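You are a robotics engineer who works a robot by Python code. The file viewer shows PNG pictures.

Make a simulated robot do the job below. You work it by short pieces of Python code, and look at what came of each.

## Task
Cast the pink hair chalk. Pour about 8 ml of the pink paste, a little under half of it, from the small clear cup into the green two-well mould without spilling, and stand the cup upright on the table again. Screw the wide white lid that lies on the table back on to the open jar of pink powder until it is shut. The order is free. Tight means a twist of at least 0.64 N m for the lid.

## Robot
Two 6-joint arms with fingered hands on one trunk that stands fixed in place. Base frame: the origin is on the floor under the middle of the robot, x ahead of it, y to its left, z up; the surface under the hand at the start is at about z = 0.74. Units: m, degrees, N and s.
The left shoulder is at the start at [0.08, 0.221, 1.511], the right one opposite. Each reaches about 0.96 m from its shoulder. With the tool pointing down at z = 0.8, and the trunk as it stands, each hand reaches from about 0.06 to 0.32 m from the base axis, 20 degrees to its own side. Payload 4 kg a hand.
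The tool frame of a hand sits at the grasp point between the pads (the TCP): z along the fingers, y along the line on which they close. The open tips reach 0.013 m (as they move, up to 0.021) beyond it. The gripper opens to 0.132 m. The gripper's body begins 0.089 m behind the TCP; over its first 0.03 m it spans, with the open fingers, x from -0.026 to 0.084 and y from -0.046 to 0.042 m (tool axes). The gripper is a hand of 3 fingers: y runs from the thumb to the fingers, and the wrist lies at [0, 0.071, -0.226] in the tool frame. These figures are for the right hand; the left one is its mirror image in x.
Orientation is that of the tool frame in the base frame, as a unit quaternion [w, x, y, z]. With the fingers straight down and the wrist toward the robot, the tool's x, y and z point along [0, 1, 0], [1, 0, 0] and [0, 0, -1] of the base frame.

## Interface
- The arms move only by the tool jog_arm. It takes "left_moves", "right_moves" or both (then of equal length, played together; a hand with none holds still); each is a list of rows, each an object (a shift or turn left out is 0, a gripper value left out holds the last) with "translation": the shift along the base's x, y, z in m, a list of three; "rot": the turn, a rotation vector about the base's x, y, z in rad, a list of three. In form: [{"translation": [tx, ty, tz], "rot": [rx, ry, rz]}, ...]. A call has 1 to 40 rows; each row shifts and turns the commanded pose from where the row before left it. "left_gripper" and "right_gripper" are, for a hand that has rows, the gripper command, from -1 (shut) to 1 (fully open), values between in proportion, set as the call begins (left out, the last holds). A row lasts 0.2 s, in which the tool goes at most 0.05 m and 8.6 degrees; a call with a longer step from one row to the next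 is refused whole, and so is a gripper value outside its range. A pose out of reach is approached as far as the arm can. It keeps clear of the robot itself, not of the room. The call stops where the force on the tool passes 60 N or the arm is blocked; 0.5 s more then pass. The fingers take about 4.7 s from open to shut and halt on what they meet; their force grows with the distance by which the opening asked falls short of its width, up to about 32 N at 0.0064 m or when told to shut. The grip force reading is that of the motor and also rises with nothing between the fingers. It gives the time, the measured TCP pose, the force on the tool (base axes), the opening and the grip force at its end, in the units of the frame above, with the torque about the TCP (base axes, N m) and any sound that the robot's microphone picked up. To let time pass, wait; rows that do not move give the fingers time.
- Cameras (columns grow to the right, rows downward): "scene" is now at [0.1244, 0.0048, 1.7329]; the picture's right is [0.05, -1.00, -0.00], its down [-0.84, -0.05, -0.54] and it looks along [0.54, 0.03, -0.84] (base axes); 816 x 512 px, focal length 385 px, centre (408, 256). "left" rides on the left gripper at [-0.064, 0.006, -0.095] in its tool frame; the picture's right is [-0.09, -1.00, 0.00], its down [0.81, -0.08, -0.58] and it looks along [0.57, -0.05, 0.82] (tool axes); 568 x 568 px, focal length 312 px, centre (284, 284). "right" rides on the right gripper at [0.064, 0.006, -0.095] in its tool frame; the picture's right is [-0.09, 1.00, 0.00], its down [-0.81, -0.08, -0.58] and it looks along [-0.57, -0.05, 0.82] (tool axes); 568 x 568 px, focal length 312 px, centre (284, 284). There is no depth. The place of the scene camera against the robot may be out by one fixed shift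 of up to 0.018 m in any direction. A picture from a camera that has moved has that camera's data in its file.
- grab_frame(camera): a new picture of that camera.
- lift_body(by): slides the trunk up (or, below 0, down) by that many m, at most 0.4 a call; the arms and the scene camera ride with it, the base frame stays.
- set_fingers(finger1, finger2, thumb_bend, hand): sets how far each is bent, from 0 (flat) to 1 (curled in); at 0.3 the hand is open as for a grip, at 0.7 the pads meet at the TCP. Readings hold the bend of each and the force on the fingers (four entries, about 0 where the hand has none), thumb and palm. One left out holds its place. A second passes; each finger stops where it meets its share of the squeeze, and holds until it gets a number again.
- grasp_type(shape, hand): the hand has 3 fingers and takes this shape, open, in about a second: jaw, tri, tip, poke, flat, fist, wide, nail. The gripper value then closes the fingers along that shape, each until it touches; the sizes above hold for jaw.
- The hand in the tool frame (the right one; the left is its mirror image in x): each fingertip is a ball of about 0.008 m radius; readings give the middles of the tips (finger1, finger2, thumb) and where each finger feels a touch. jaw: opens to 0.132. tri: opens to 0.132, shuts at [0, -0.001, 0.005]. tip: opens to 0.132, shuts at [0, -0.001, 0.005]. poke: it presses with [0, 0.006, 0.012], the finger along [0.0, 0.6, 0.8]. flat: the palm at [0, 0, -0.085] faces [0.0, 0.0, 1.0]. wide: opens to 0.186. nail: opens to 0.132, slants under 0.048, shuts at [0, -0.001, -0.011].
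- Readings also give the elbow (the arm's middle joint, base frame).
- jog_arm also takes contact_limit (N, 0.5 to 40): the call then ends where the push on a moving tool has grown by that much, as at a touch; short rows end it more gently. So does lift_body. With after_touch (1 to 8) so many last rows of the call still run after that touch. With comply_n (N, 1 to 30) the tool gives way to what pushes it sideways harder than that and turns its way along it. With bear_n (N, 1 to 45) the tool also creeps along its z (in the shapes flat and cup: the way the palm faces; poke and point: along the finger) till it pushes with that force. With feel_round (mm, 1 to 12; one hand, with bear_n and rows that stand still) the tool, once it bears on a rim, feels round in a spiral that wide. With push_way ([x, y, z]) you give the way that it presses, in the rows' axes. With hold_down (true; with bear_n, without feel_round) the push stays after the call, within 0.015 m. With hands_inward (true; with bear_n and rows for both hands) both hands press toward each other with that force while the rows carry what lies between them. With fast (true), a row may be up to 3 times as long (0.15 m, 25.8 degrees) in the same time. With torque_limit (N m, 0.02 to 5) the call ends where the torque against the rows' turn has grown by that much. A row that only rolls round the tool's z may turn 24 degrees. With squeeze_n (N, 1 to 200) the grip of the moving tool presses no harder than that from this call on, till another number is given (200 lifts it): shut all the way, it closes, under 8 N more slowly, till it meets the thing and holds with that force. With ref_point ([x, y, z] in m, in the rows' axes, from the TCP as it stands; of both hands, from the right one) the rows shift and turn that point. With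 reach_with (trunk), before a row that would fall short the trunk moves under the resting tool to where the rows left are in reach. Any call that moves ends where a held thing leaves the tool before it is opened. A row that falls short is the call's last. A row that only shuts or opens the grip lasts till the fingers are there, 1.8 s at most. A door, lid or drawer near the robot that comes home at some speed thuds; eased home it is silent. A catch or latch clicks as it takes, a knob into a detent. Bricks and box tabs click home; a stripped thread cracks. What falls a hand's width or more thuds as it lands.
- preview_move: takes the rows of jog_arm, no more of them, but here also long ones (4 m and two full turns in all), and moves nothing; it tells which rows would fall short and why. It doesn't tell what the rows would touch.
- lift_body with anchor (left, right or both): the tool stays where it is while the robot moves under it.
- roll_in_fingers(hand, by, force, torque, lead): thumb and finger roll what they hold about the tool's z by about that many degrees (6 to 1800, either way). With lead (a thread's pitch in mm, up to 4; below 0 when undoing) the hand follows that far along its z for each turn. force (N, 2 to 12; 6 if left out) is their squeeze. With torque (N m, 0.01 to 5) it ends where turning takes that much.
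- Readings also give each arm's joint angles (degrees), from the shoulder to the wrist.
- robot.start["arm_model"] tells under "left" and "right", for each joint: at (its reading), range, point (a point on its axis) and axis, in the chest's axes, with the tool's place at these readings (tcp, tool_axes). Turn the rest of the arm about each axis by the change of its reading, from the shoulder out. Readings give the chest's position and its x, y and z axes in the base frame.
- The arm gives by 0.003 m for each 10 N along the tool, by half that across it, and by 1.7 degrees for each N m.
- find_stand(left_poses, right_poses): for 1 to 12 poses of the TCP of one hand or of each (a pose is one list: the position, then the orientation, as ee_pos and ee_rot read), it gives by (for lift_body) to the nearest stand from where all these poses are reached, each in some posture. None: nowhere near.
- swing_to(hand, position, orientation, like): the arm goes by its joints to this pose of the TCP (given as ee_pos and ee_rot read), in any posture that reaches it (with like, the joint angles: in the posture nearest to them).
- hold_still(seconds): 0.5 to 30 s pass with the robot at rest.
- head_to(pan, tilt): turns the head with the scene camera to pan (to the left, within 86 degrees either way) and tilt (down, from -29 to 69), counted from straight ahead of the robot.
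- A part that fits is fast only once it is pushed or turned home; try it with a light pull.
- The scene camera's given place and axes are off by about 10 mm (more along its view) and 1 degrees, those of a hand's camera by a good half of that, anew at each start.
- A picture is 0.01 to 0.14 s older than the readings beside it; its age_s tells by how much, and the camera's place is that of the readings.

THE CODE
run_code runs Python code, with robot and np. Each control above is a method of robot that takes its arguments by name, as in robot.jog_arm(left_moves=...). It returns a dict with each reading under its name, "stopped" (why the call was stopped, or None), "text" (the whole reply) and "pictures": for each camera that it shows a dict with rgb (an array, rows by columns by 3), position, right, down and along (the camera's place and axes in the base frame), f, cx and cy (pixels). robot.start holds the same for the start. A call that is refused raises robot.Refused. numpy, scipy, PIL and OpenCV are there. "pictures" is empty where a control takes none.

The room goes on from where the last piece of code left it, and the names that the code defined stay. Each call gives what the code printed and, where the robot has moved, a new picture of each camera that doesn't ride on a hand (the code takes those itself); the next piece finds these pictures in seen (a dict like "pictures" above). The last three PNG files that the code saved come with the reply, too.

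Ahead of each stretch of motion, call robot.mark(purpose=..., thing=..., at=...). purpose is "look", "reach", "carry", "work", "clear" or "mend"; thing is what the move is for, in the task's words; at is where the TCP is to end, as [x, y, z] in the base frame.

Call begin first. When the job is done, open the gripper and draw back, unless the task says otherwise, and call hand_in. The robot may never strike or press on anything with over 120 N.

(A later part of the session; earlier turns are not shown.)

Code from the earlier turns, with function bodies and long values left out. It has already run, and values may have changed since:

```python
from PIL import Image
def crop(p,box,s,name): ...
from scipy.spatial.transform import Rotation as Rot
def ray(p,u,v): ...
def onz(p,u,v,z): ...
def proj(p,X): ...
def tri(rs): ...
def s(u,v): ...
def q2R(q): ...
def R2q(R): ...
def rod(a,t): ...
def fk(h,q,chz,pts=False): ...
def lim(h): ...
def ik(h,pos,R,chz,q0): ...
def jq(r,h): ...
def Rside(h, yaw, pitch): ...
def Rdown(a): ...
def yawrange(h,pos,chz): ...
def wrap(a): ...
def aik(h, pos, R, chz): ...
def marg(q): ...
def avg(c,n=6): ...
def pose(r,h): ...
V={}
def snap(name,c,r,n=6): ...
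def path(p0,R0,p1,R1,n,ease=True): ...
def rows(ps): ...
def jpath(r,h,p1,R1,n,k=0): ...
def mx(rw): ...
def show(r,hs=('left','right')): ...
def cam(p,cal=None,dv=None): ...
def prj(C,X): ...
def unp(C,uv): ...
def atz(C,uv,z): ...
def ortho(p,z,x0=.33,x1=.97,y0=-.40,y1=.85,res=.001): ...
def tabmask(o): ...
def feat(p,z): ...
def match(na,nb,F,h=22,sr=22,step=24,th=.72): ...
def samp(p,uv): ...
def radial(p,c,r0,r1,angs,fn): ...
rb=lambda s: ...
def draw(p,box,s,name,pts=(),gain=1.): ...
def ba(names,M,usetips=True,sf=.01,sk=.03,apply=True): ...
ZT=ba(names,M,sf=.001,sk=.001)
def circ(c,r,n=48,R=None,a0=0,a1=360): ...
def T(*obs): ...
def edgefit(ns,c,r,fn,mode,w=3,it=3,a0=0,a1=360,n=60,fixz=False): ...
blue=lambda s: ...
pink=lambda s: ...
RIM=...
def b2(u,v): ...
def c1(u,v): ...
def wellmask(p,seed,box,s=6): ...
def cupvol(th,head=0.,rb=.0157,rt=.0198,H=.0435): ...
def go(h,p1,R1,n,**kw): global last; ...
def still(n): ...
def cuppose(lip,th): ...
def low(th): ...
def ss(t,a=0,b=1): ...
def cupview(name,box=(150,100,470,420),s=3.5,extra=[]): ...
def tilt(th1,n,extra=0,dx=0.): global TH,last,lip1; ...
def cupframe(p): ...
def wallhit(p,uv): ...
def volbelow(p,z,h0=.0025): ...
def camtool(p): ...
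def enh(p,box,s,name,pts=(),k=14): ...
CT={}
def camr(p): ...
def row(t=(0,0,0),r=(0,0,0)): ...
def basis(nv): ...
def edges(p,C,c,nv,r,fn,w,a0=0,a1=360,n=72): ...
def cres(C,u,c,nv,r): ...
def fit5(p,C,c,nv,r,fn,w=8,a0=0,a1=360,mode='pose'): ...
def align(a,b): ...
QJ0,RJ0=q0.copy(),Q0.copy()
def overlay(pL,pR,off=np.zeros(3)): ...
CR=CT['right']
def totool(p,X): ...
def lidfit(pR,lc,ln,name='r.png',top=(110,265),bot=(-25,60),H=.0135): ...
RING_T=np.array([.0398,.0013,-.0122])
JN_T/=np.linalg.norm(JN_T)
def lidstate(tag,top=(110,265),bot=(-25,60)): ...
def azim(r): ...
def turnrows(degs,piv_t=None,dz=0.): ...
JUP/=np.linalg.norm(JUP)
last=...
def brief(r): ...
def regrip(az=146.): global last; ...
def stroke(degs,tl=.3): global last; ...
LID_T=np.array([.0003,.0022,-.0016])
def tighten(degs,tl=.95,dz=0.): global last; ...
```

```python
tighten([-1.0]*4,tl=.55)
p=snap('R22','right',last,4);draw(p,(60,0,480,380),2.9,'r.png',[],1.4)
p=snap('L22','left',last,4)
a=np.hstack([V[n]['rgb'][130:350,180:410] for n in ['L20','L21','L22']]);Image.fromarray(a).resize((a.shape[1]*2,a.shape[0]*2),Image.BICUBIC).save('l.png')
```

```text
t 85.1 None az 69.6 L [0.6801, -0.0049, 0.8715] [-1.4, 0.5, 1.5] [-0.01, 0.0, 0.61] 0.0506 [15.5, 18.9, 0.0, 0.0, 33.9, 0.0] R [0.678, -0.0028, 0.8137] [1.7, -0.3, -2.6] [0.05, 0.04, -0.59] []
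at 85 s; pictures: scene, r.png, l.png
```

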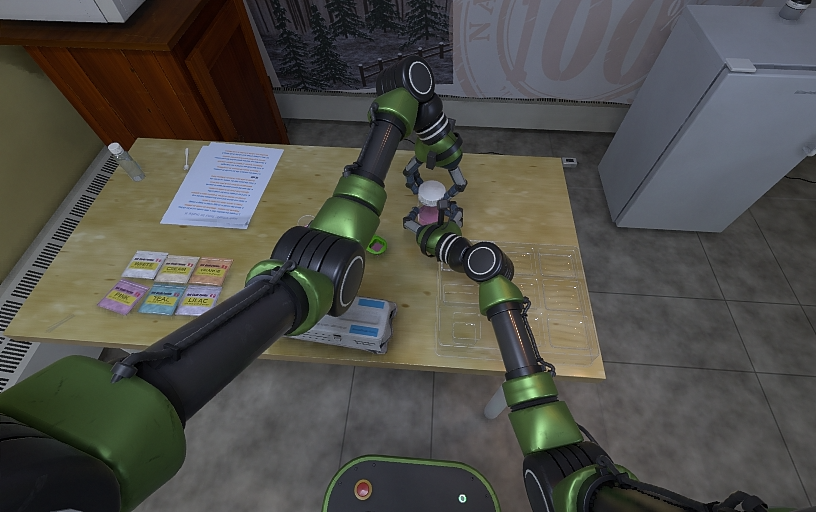

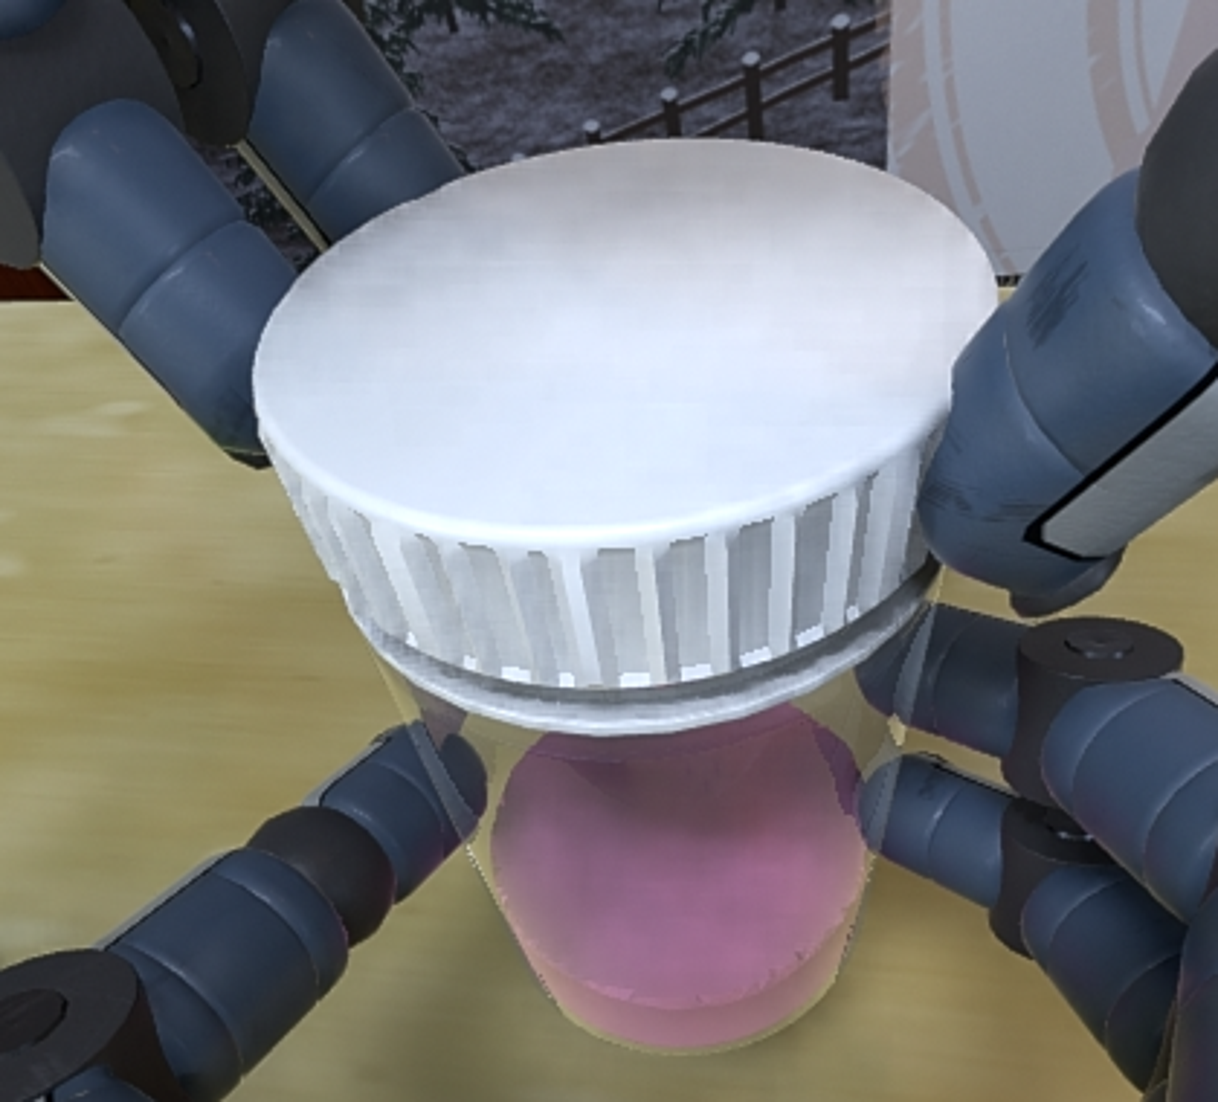

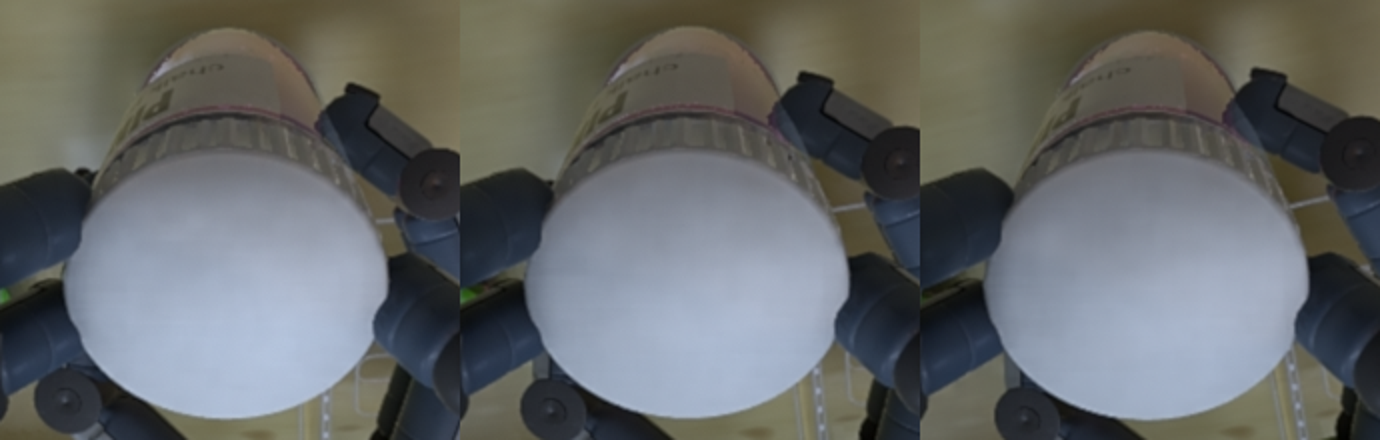

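```python
tighten([-1.0]*7,tl=.45)
p=snap('R23','right',last,4);draw(p,(60,0,480,380),2.9,'r.png',[],1.4)
p=snap('L23','left',last,4)
a=np.hstack([V[n]['rgb'][130:350,180:410] for n in ['L21','L22','L23']]);Image.fromarray(a).resize((a.shape[1]*2,a.shape[0]*2),Image.BICUBIC).save('l.png')
```

```text
t 86.9 None az 62.9 L [0.6795, -0.0045, 0.8722] [-1.7, 0.4, 1.3] [0.01, 0.04, 0.72] 0.0506 [14.7, 18.8, 0.1, 0.0, 34.2, 0.0] R [0.6778, -0.0028, 0.8141] [0.9, 0.5, -2.2] [0.05, 0.02, -0.73] []
at 87 s; pictures: scene, r.png, l.png
```

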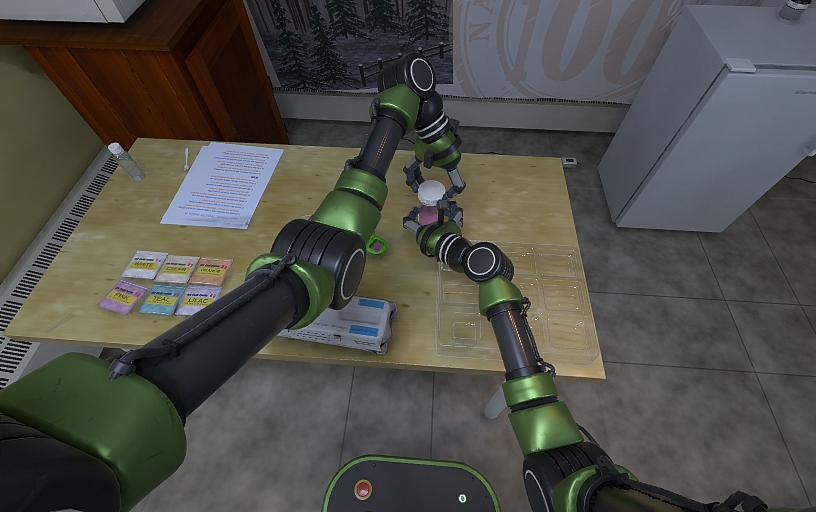

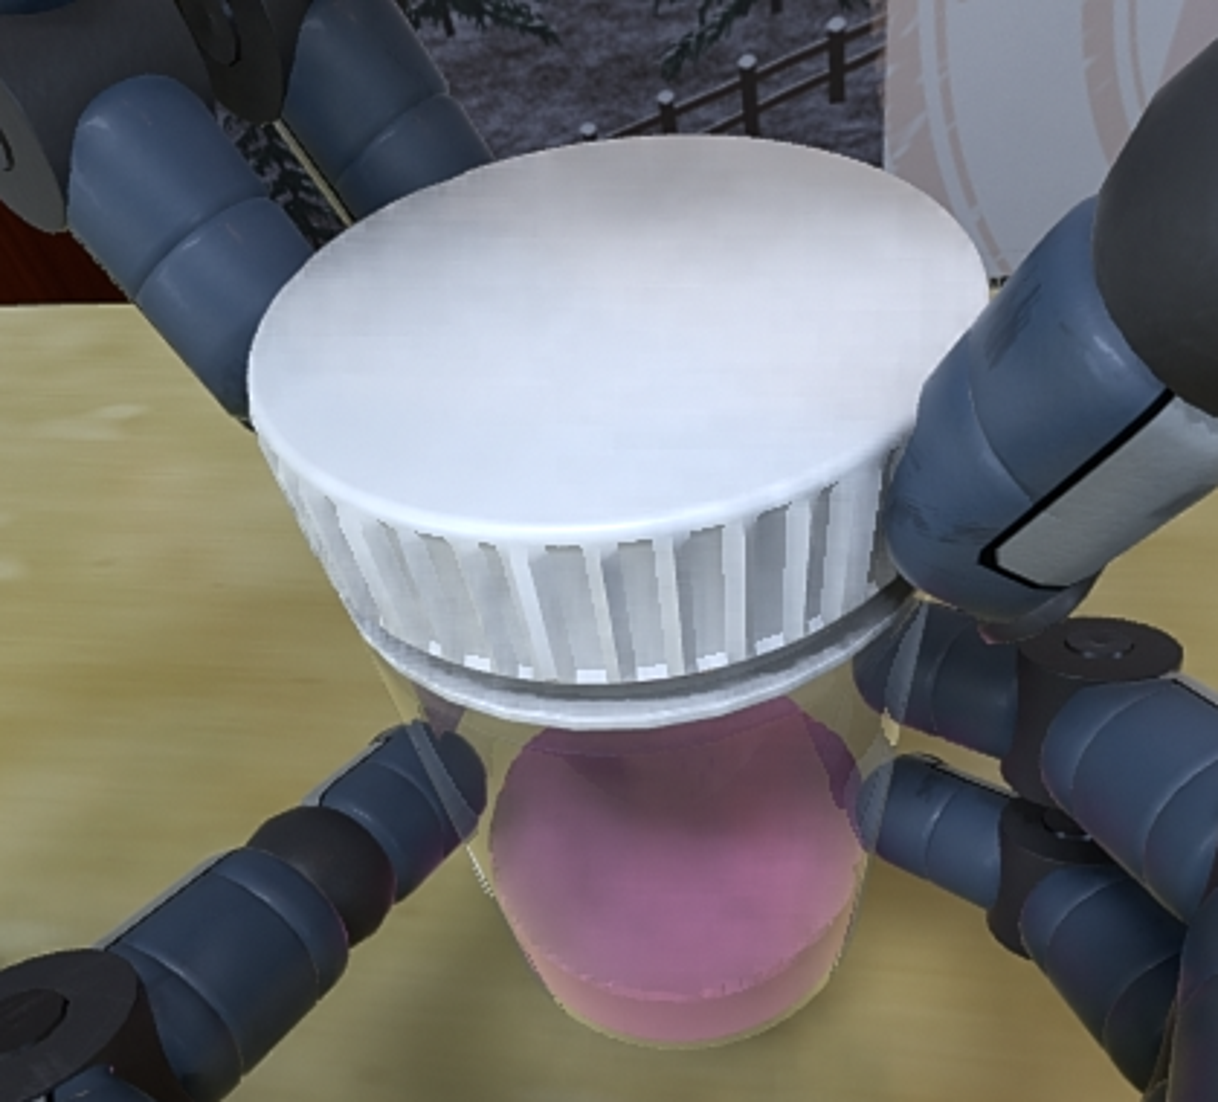

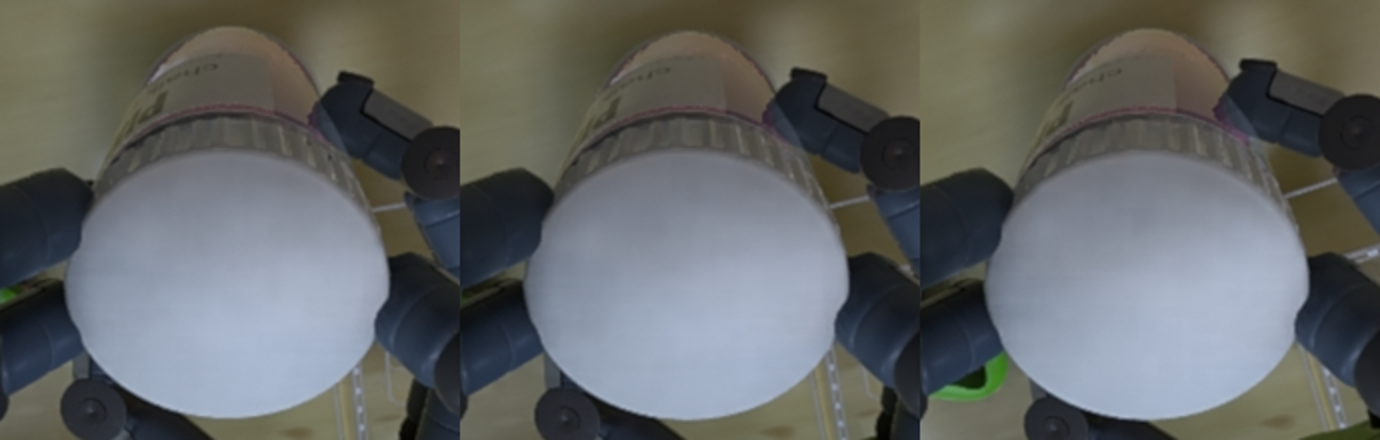

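```python
tighten([-1.15]*6,tl=.3)
p=snap('R24','right',last,4);draw(p,(60,0,480,380),2.9,'r.png',[],1.4)
p=snap('L24','left',last,4)
a=np.hstack([V[n]['rgb'][130:350,180:410] for n in ['L22','L23','L24']]);Image.fromarray(a).resize((a.shape[1]*2,a.shape[0]*2),Image.BICUBIC).save('l.png')
```

```text
t 88.6 None az 56.3 L [0.6795, -0.0044, 0.8722] [0.7, 1.1, 1.3] [0.02, 0.02, 0.86] 0.0506 [14.1, 18.1, 0.0, 0.0, 34.2, 0.0] R [0.6768, -0.0019, 0.8137] [-0.8, -1.5, -0.9] [0.02, 0.0, -0.84] []
at 89 s; pictures: scene, r.png, l.png
```

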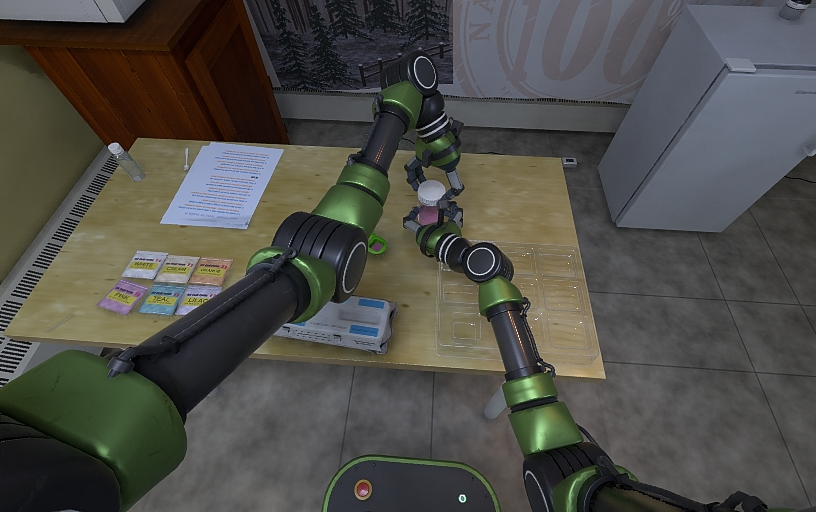

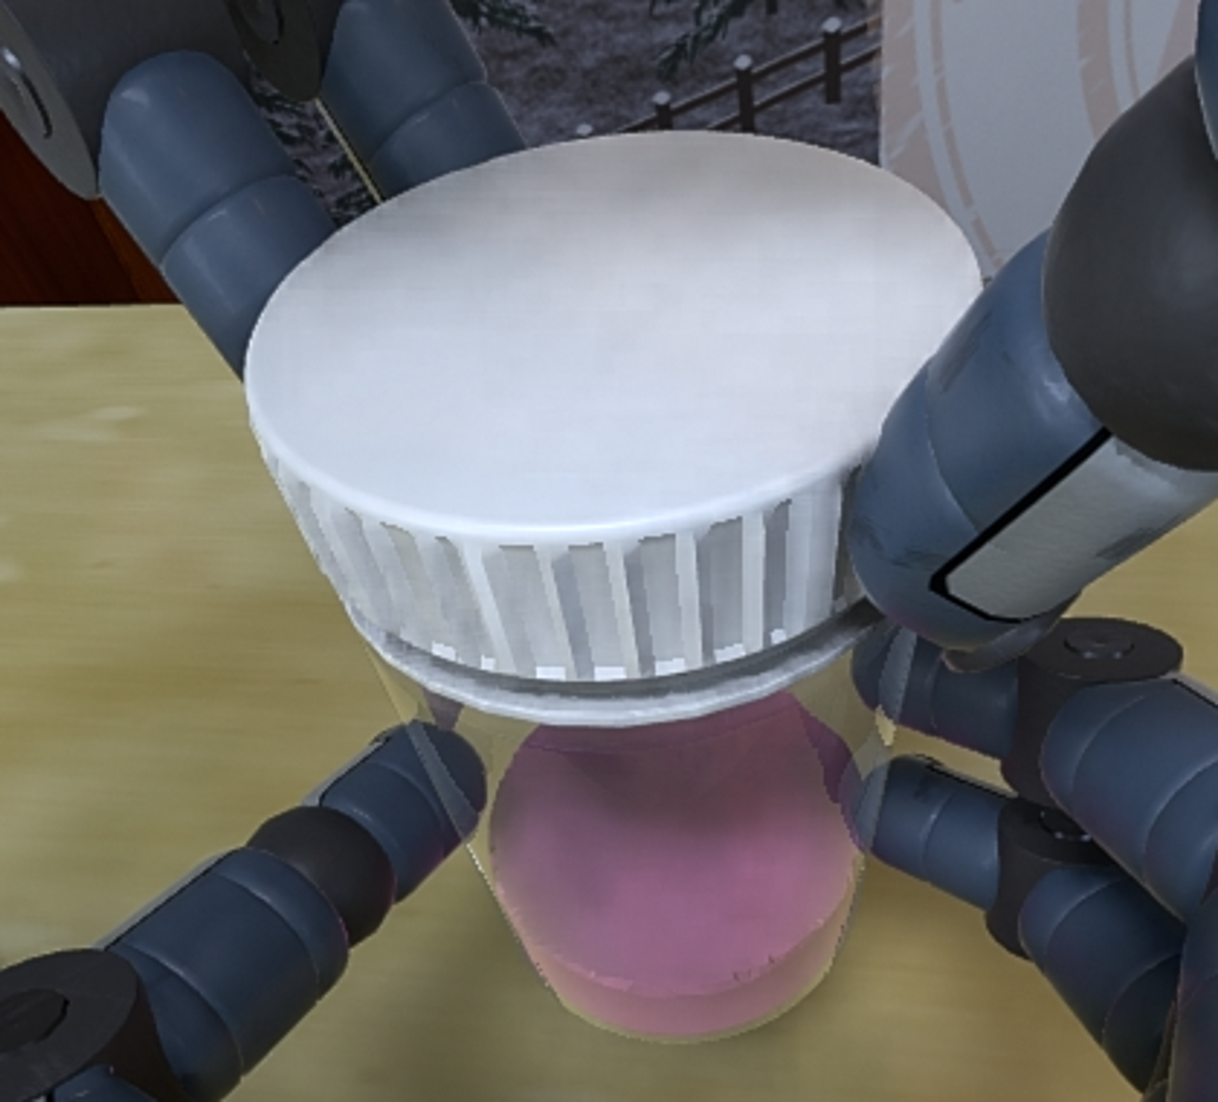

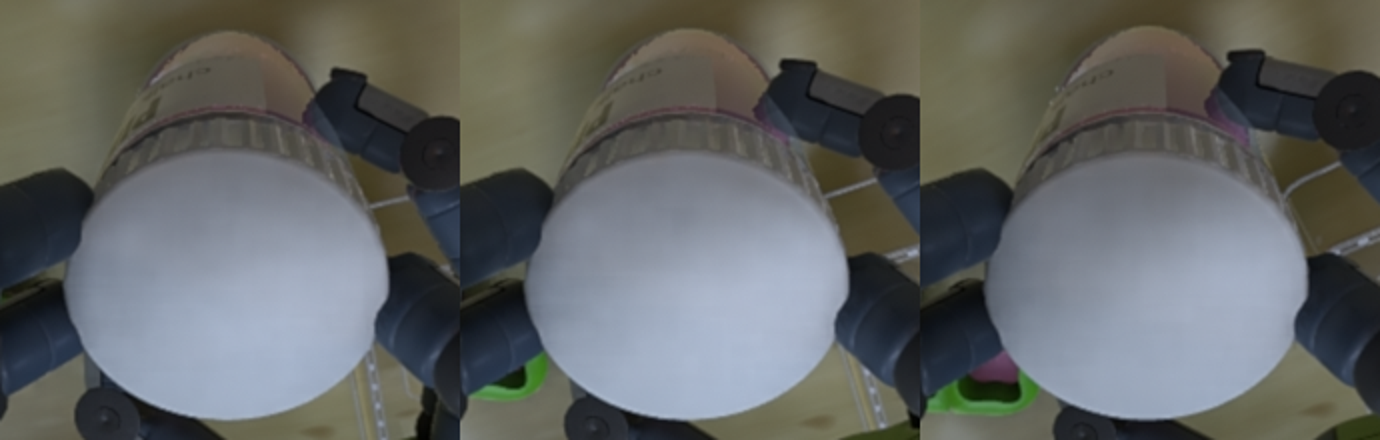

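```python
p0,R0=pose(last,'left');pe=np.array([.66,.17,.96]);Re=Rside('left',-5,70)
robot.mark(purpose='clear',thing='wide white lid',at=pe.tolist())
last=robot.jog_arm(left_moves=still(1),left_gripper=0.1);brief(last)
assert last['left_grip_width']>.066
p0,R0=pose(last,'left');Rm=rod(JUP,np.radians(30))@R0;rv2=Rot.from_matrix(Re@Rm.T).as_rotvec()
pl=[]
for t in np.linspace(0,1,15):
    p=p0+(pe-p0)*ss(t,.33,1);p[2]=p0[2]+(pe[2]-p0[2])*ss(t,0,.55)
    pl.append((p,Rot.from_rotvec(rv2*ss(t,.4,1)).as_matrix()@rod(JUP,np.radians(30*ss(t,0,.5)))@R0))
pv=robot.preview_move(left_moves=rows(pl))['text'];print(pv,mx(rows(pl)))
if 'every row' in pv:
    last=robot.jog_arm(left_moves=rows(pl),left_gripper=0.5);brief(last)
p=snap('R25','right',last,4)
lc,up=lidfit(p,np.array([.0575,.0005,-.019]),-np.array([.929,.003,-.37]),top=(80,280),bot=(-50,50))
base=fit5(p,CR,RING_T-JN_T*.075,up,.0288,pink,w=6,a0=-70,a1=70,mode='pos')
ring=fit5(p,CR,RING_T,up,.0297,blue,w=5,a0=-50,a1=60,mode='pos')
print((lc-base[0])/np.linalg.norm(lc-base[0]),(lc-ring[0])@up)
draw(snap('L25','left',last,4),(0,0,568,568),2,'l.png',[],1.3)
```

```text
t 90.0 None az 54.7 L [0.6795, -0.0048, 0.8723] [1.2, 0.0, 0.0] [0.01, 0.03, 0.01] 0.0726 [0.0, 0.0, 0.1, 0.1, 0.0, 0.0] R [0.6767, -0.002, 0.8141] [0.0, 0.6, -0.8] [0.01, 0.01, -0.01] []
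every row is in reach
left fingertips at the last pose, as now bent (base frame): [[0.676, 0.213, 0.958], [0.654, 0.216, 0.95], [0.657, 0.125, 0.955]] (np.float64(0.027973768763454438), np.float64(6.38483965014577))
t 93.2 None az 84.8 L [0.6599, 0.1703, 0.96] [-0.4, 0.3, -0.1] [-0.02, 0.02, -0.01] 0.0985 [0.0, 0.1, 0.0, 0.1, 0.0, 0.0] R [0.6767, -0.0018, 0.814] [0.2, 0.4, -1.4] [-0.01, -0.01, -0.02] []
lid in right tool [ 0.0574  0.0008 -0.0193] [ 0.9174  0.0086 -0.398 ] 0.11436624645880276
c [-0.0276  0.      0.0182] n [ 0.9174  0.0086 -0.398 ] r 0.0288 res 0.17 72
c [ 0.0397  0.0005 -0.01  ] n [ 0.9174  0.0086 -0.398 ] r 0.0297 res 0.12 72
[ 0.9145  0.0079 -0.4044] 0.01995079890400629
at 93 s; pictures: scene, r.png, l.png
```

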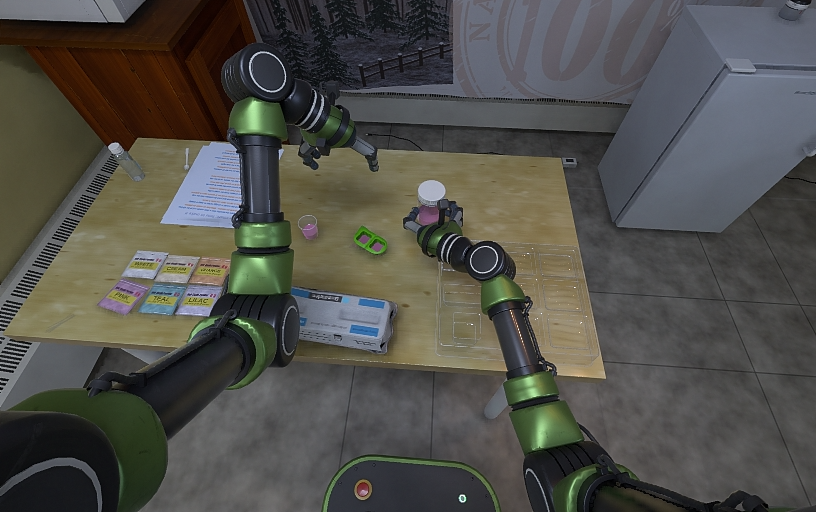

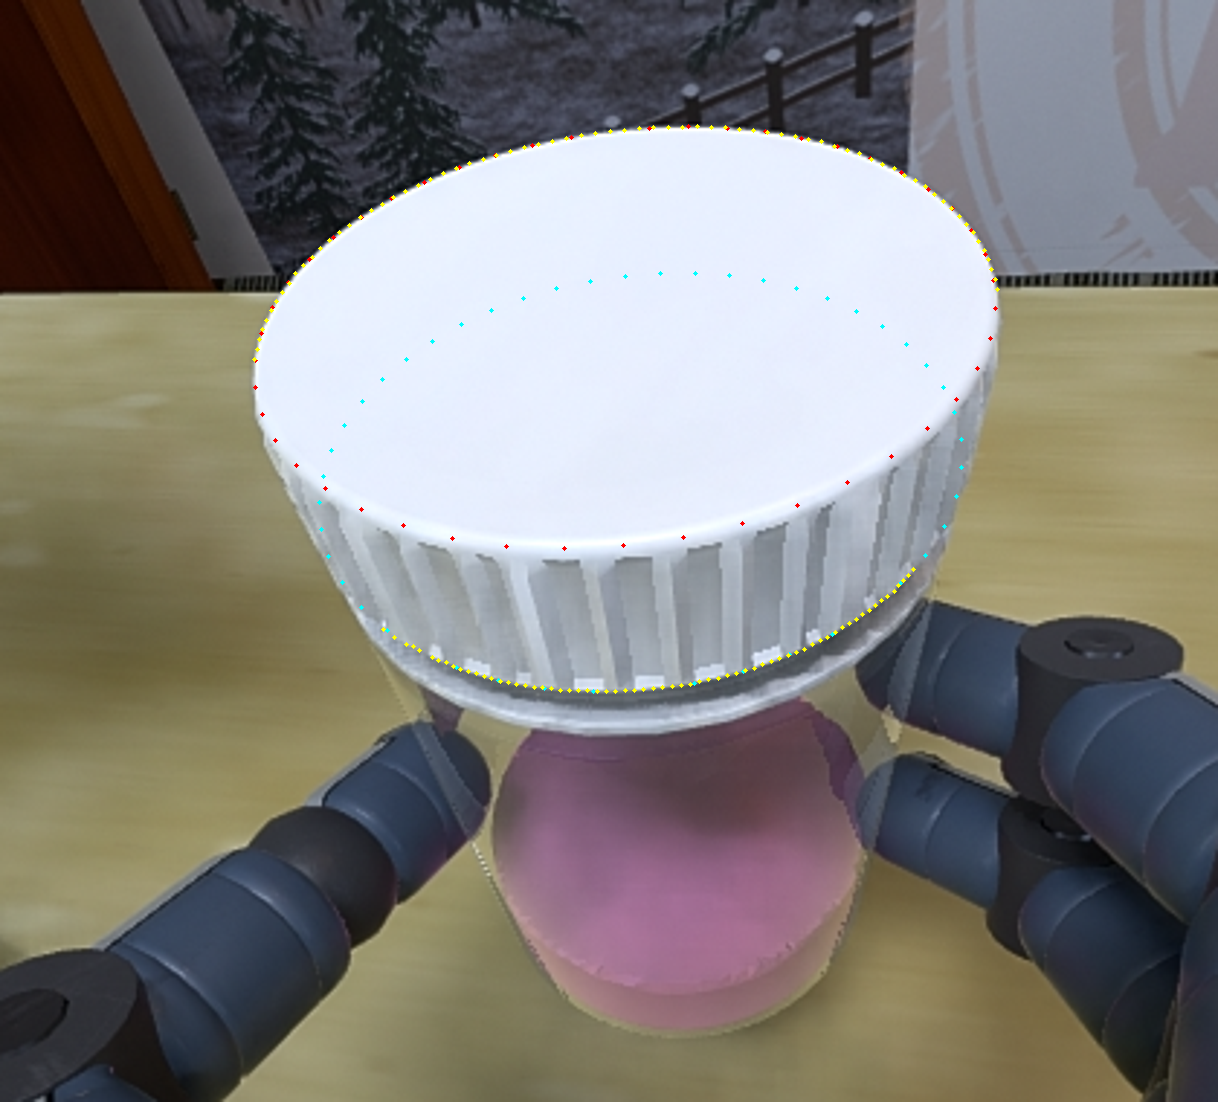

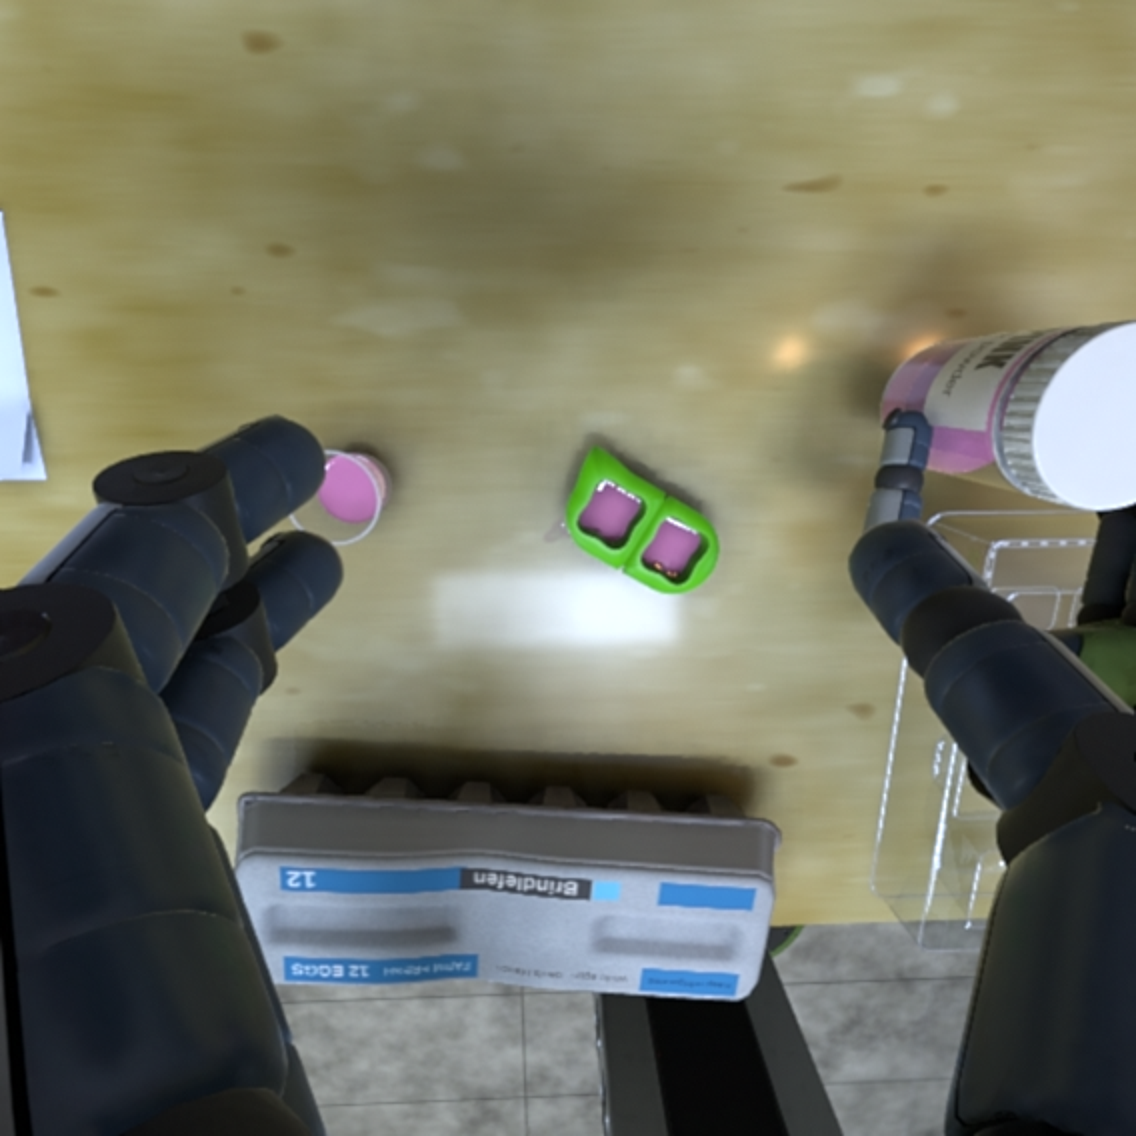

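```python
q0,Q0=pose(last,'right');JN=np.array([.917,.007,-.399])
Q1=align(RJ0@JN,[0,0,1])@RJ0;q1=np.array([.8745,-.171,.7428+.004])-Q1@base[0]
rvr=Rot.from_matrix(Q1@Q0.T).as_rotvec();pr=[]
for t in np.linspace(0,1,19):
    q=q0+(q1-q0)*ss(t,0,.85);q[2]=q0[2]+(q1[2]-q0[2])*ss(t,.62,1)
    pr.append((q,Rot.from_rotvec(rvr*ss(t,0,.8)).as_matrix()@Q0))
pv=robot.preview_move(right_moves=rows(pr)+[row((0,0,-.008))])['text'];print(pv,mx(rows(pr)),q1)
if 'every row' in pv:
    robot.mark(purpose='carry',thing='jar of pink powder',at=(q1-[0,0,.004]).tolist())
    last=robot.jog_arm(right_moves=rows(pr));brief(last)
    last=robot.jog_arm(right_moves=[row((0,0,-.0012))]*7,contact_limit=3);brief(last)
    draw(snap('R26','right',last,2),(0,0,568,568),1.6,'r.png',[],1.3)
```

```text
every row is in reach
right fingertips at the last pose, as now bent (base frame): [[0.871, -0.203, 0.781], [0.861, -0.202, 0.759], [0.879, -0.137, 0.77]] (np.float64(0.02496958933173673), np.float64(2.4666405607305)) [ 0.869  -0.1695  0.7794]
t 98.1 None az 84.9 L [0.6599, 0.1701, 0.9602] [-0.4, 1.0, -0.6] [0.01, 0.03, -0.02] 0.0985 [0.0, 0.0, 0.1, 0.0, 0.0, 0.0] R [0.8679, -0.1677, 0.7809] [0.7, -0.2, -0.6] [0.01, -0.02, 0.0] []
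t 99.9 stopped in row 7 (right hand): the force on the tool changed by as much as was asked; the commanded pose now lies on the row's line, as far along as the tool got az 84.9 L [0.6601, 0.1702, 0.9601] [0.8, -0.4, 0.5] [0.01, -0.01, 0.0] 0.0985 [0.1, 0.0, 0.0, 0.1, 0.0, 0.0] R [0.869, -0.169, 0.7752] [-0.2, 0.1, 1.0] [0.03, 0.02, 0.01] ["stopped in row 7 (right hand): the force on the tool changed by as much as was asked; the commanded pose now lies on the row's line, as far along as the tool got"]
at 100 s; pictures: scene, r.png
```

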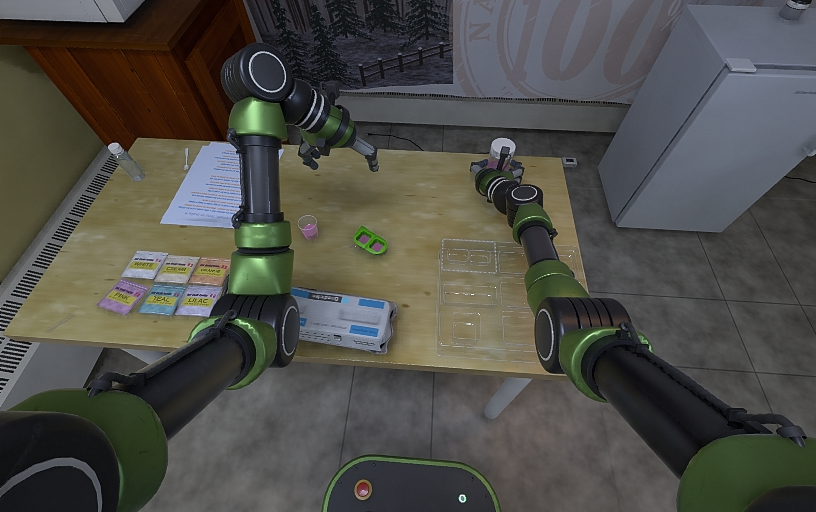

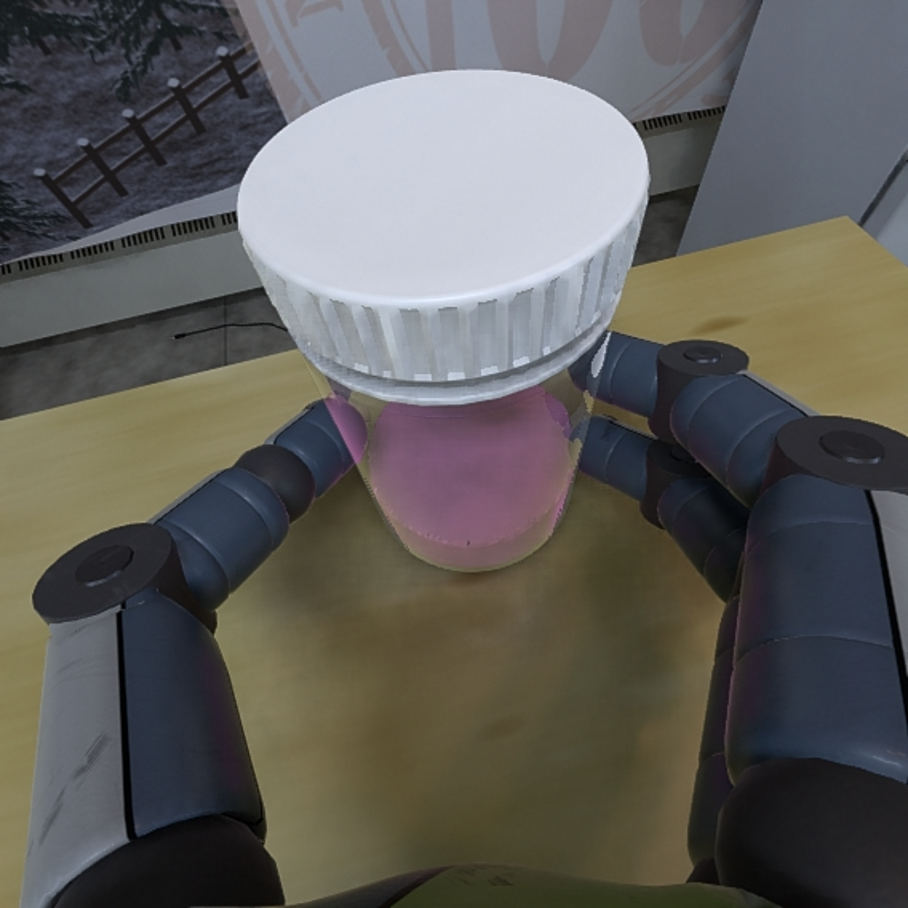

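```python
q0,Q0=pose(last,'right');qe=q0-.11*Q0[:,2]+[0,0,.06]
robot.mark(purpose='clear',thing='jar of pink powder',at=qe.tolist())
last=robot.jog_arm(right_moves=still(1),right_gripper=0.25);brief(last)
assert last['right_grip_width']>.074
go('right',qe,Q0,9,right_gripper=0.6)
for n,c in [('S9','scene'),('L27','left'),('R27','right')]: snap(n,c,last,8)
draw(V['R27'],(130,130,440,440),3,'r.png',[],1.3)
draw(V['L27'],(130,190,380,320),5,'l.png',[],1.3)
a=np.vstack([V[n]['rgb'][120:390,0:620] for n in ['S2','S9']]);Image.fromarray(a).resize((1240,1080),Image.LANCZOS).save('a.png')
# paste level before / after, against the cup's own rim
for n,z in [('L2',.765),('L11',.757)]:
    r_=edgefit([n],RIM[:3],RIM[3],blue,'ridge',w=6,fixz=True)
    e=edgefit([n],[*r_[:2],z],.0175,pink,'edge',w=5,a0=-80,a1=80,fixz=True)
    o=cam(V[n])[0];X=e[:3]+[e[3],0,0];ts=np.linspace(.9,1.1,4001);Y=o+(X-o)*ts[:,None];h=Y[:,2]-ZT
    k=np.abs(np.linalg.norm(Y[:,:2]-r_[:2],axis=1)-(.0157+.106*h)).argmin();hh=np.linspace(.0025,h[k],200)
    print(n,'level',h[k],'ml',np.mean(np.pi*(.0157+.106*hh)**2)*(h[k]-.0025)*1e6)
```

```text
t 101.2 None az 84.9 L [0.6599, 0.1701, 0.9602] [-0.5, -0.7, 0.4] [-0.03, 0.0, 0.01] 0.0985 [0.0, 0.0, 0.0, 0.0, 0.0, 0.0] R [0.8688, -0.1691, 0.7753] [0.5, -0.4, 0.3] [0.0, 0.01, 0.01] []
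t 104.3 stopped None chest [0.0038, 0.0001, 1.2709] {}
right ee_pos=[0.7706, -0.1464, 0.8786] ee_rot=[0.062, 0.831, -0.084, 0.547] ft_force=[-0.2, 0.1, 0.5] torque=[-0.01, 0.0, -0.02] grip_width=0.1046 grasp_force=0.1 bend=[0.38, 0.38, 0.39] finger forces=[0.0, 0.0, 0.1, 0.0, 0.0, 0.0] fingertips=[[0.0114, 0.0595, 0.0059], [-0.0127, 0.0601, 0.0057], [0.0005, -0.0616, 0.004]] joint angles=[-5.8, 14.8, 0.0, 90.2, 37.1, -40.7, 67.1]
fit [0.6441 0.2754 0.7859 0.0208] med res 0.0901748549800377 [60]
fit [0.6439 0.2754 0.765  0.0181] med res 0.10589057863826241 [60]
L2 level 0.024242267151901253 ml 20.044232143272723
fit [0.6443 0.2758 0.7859 0.0209] med res 0.0918594842728945 [60]
fit [0.6442 0.2759 0.757  0.0171] med res 0.09831069499315197 [60]
L11 level 0.015685558437342317 ml 11.50947139180474
at 104 s; pictures: scene, r.png, l.png, a.png
```

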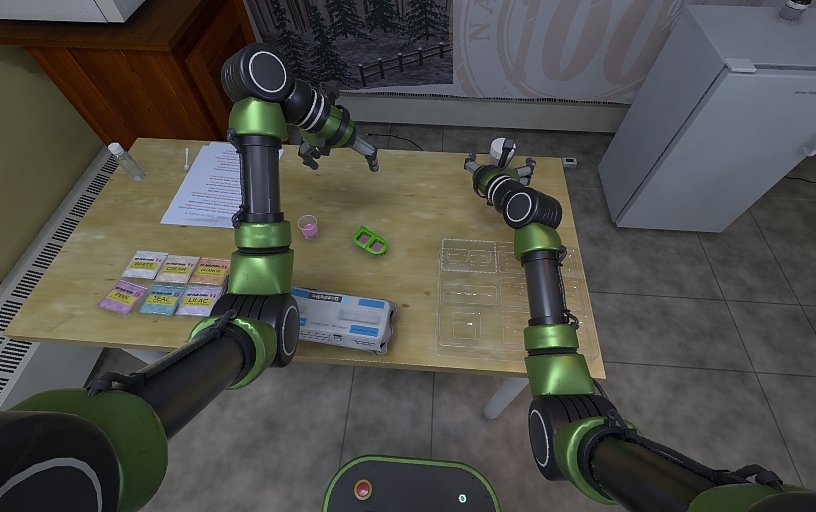

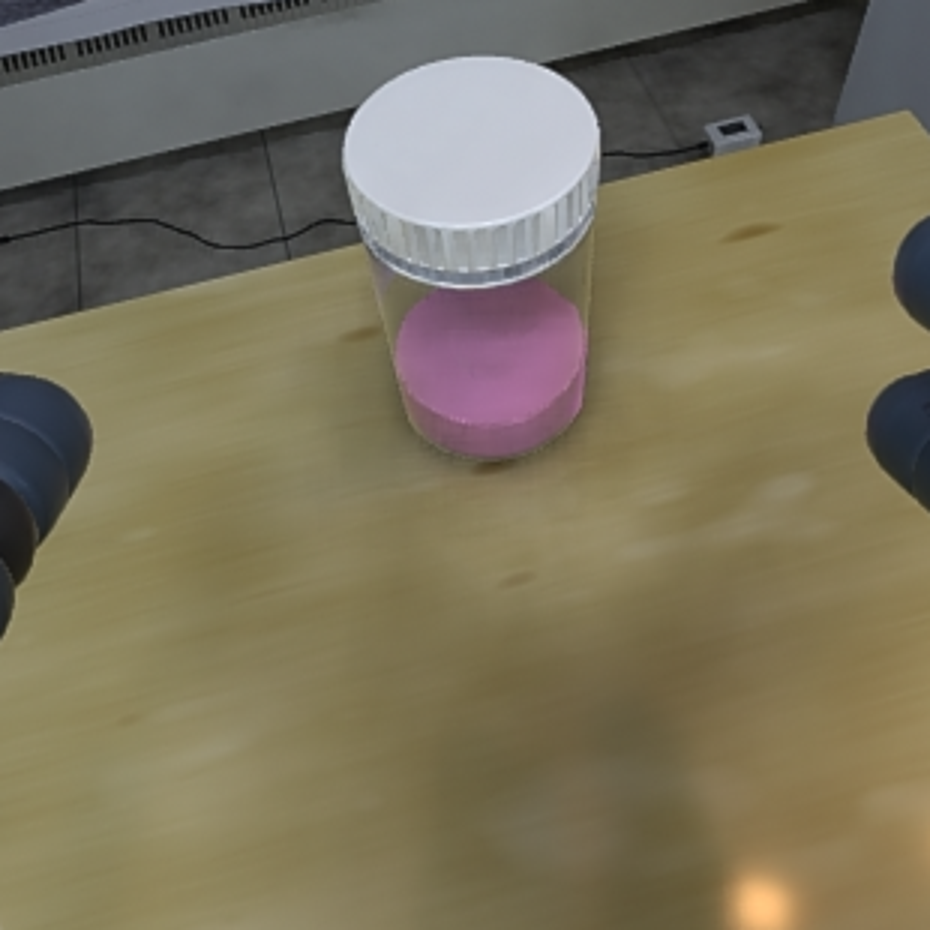

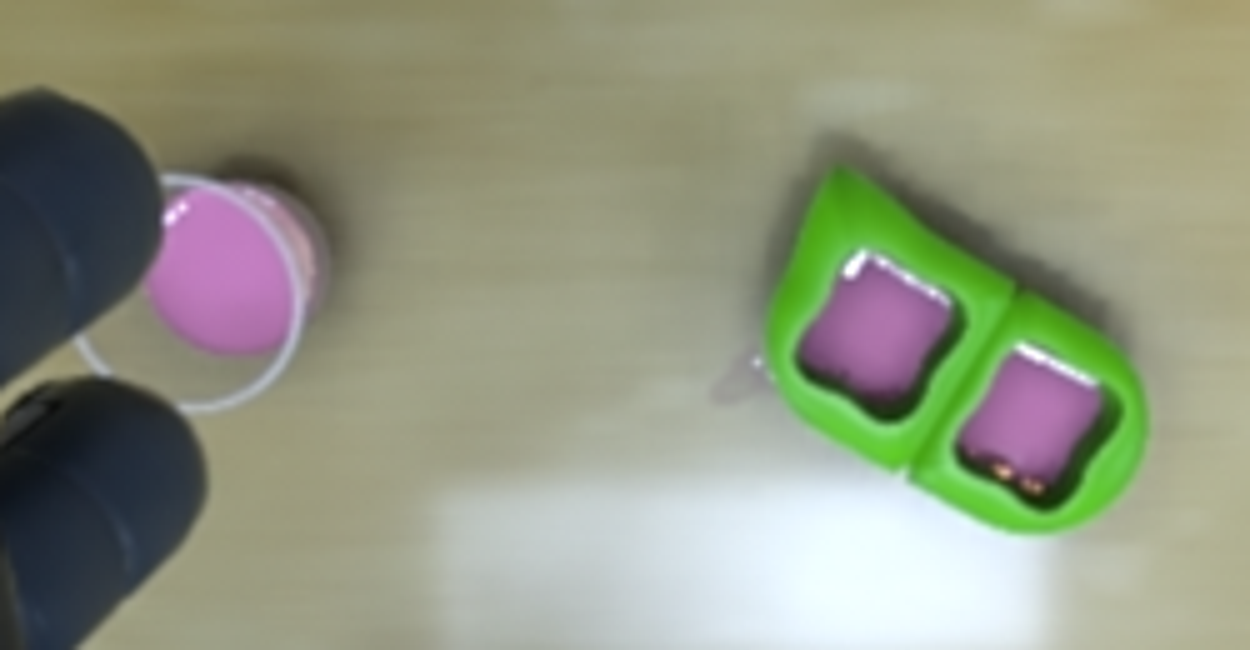

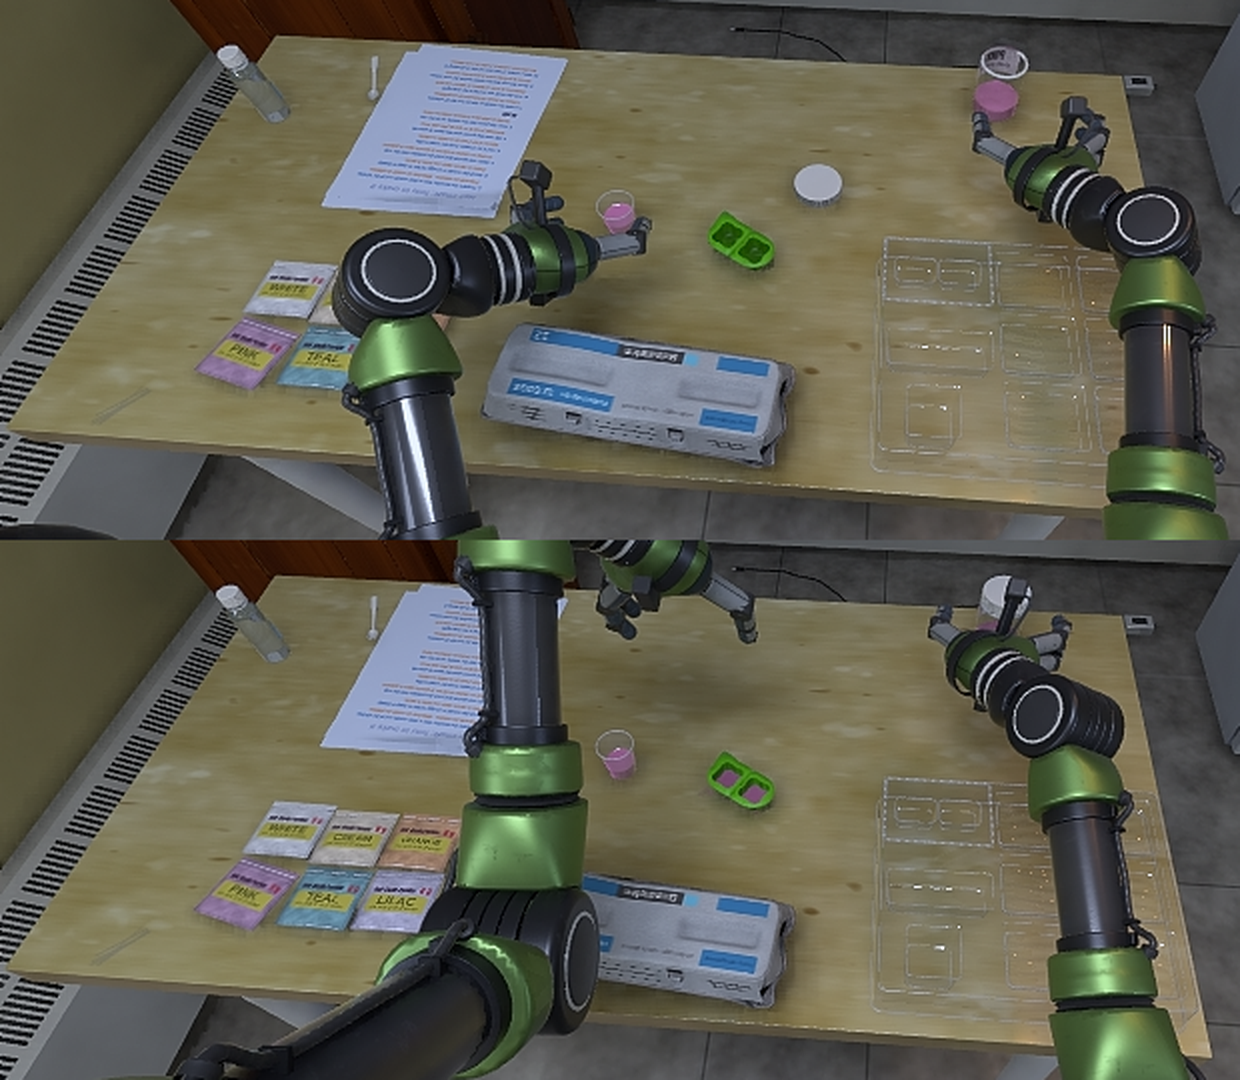

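Request:
hand_in()

```text
Handed in.
```

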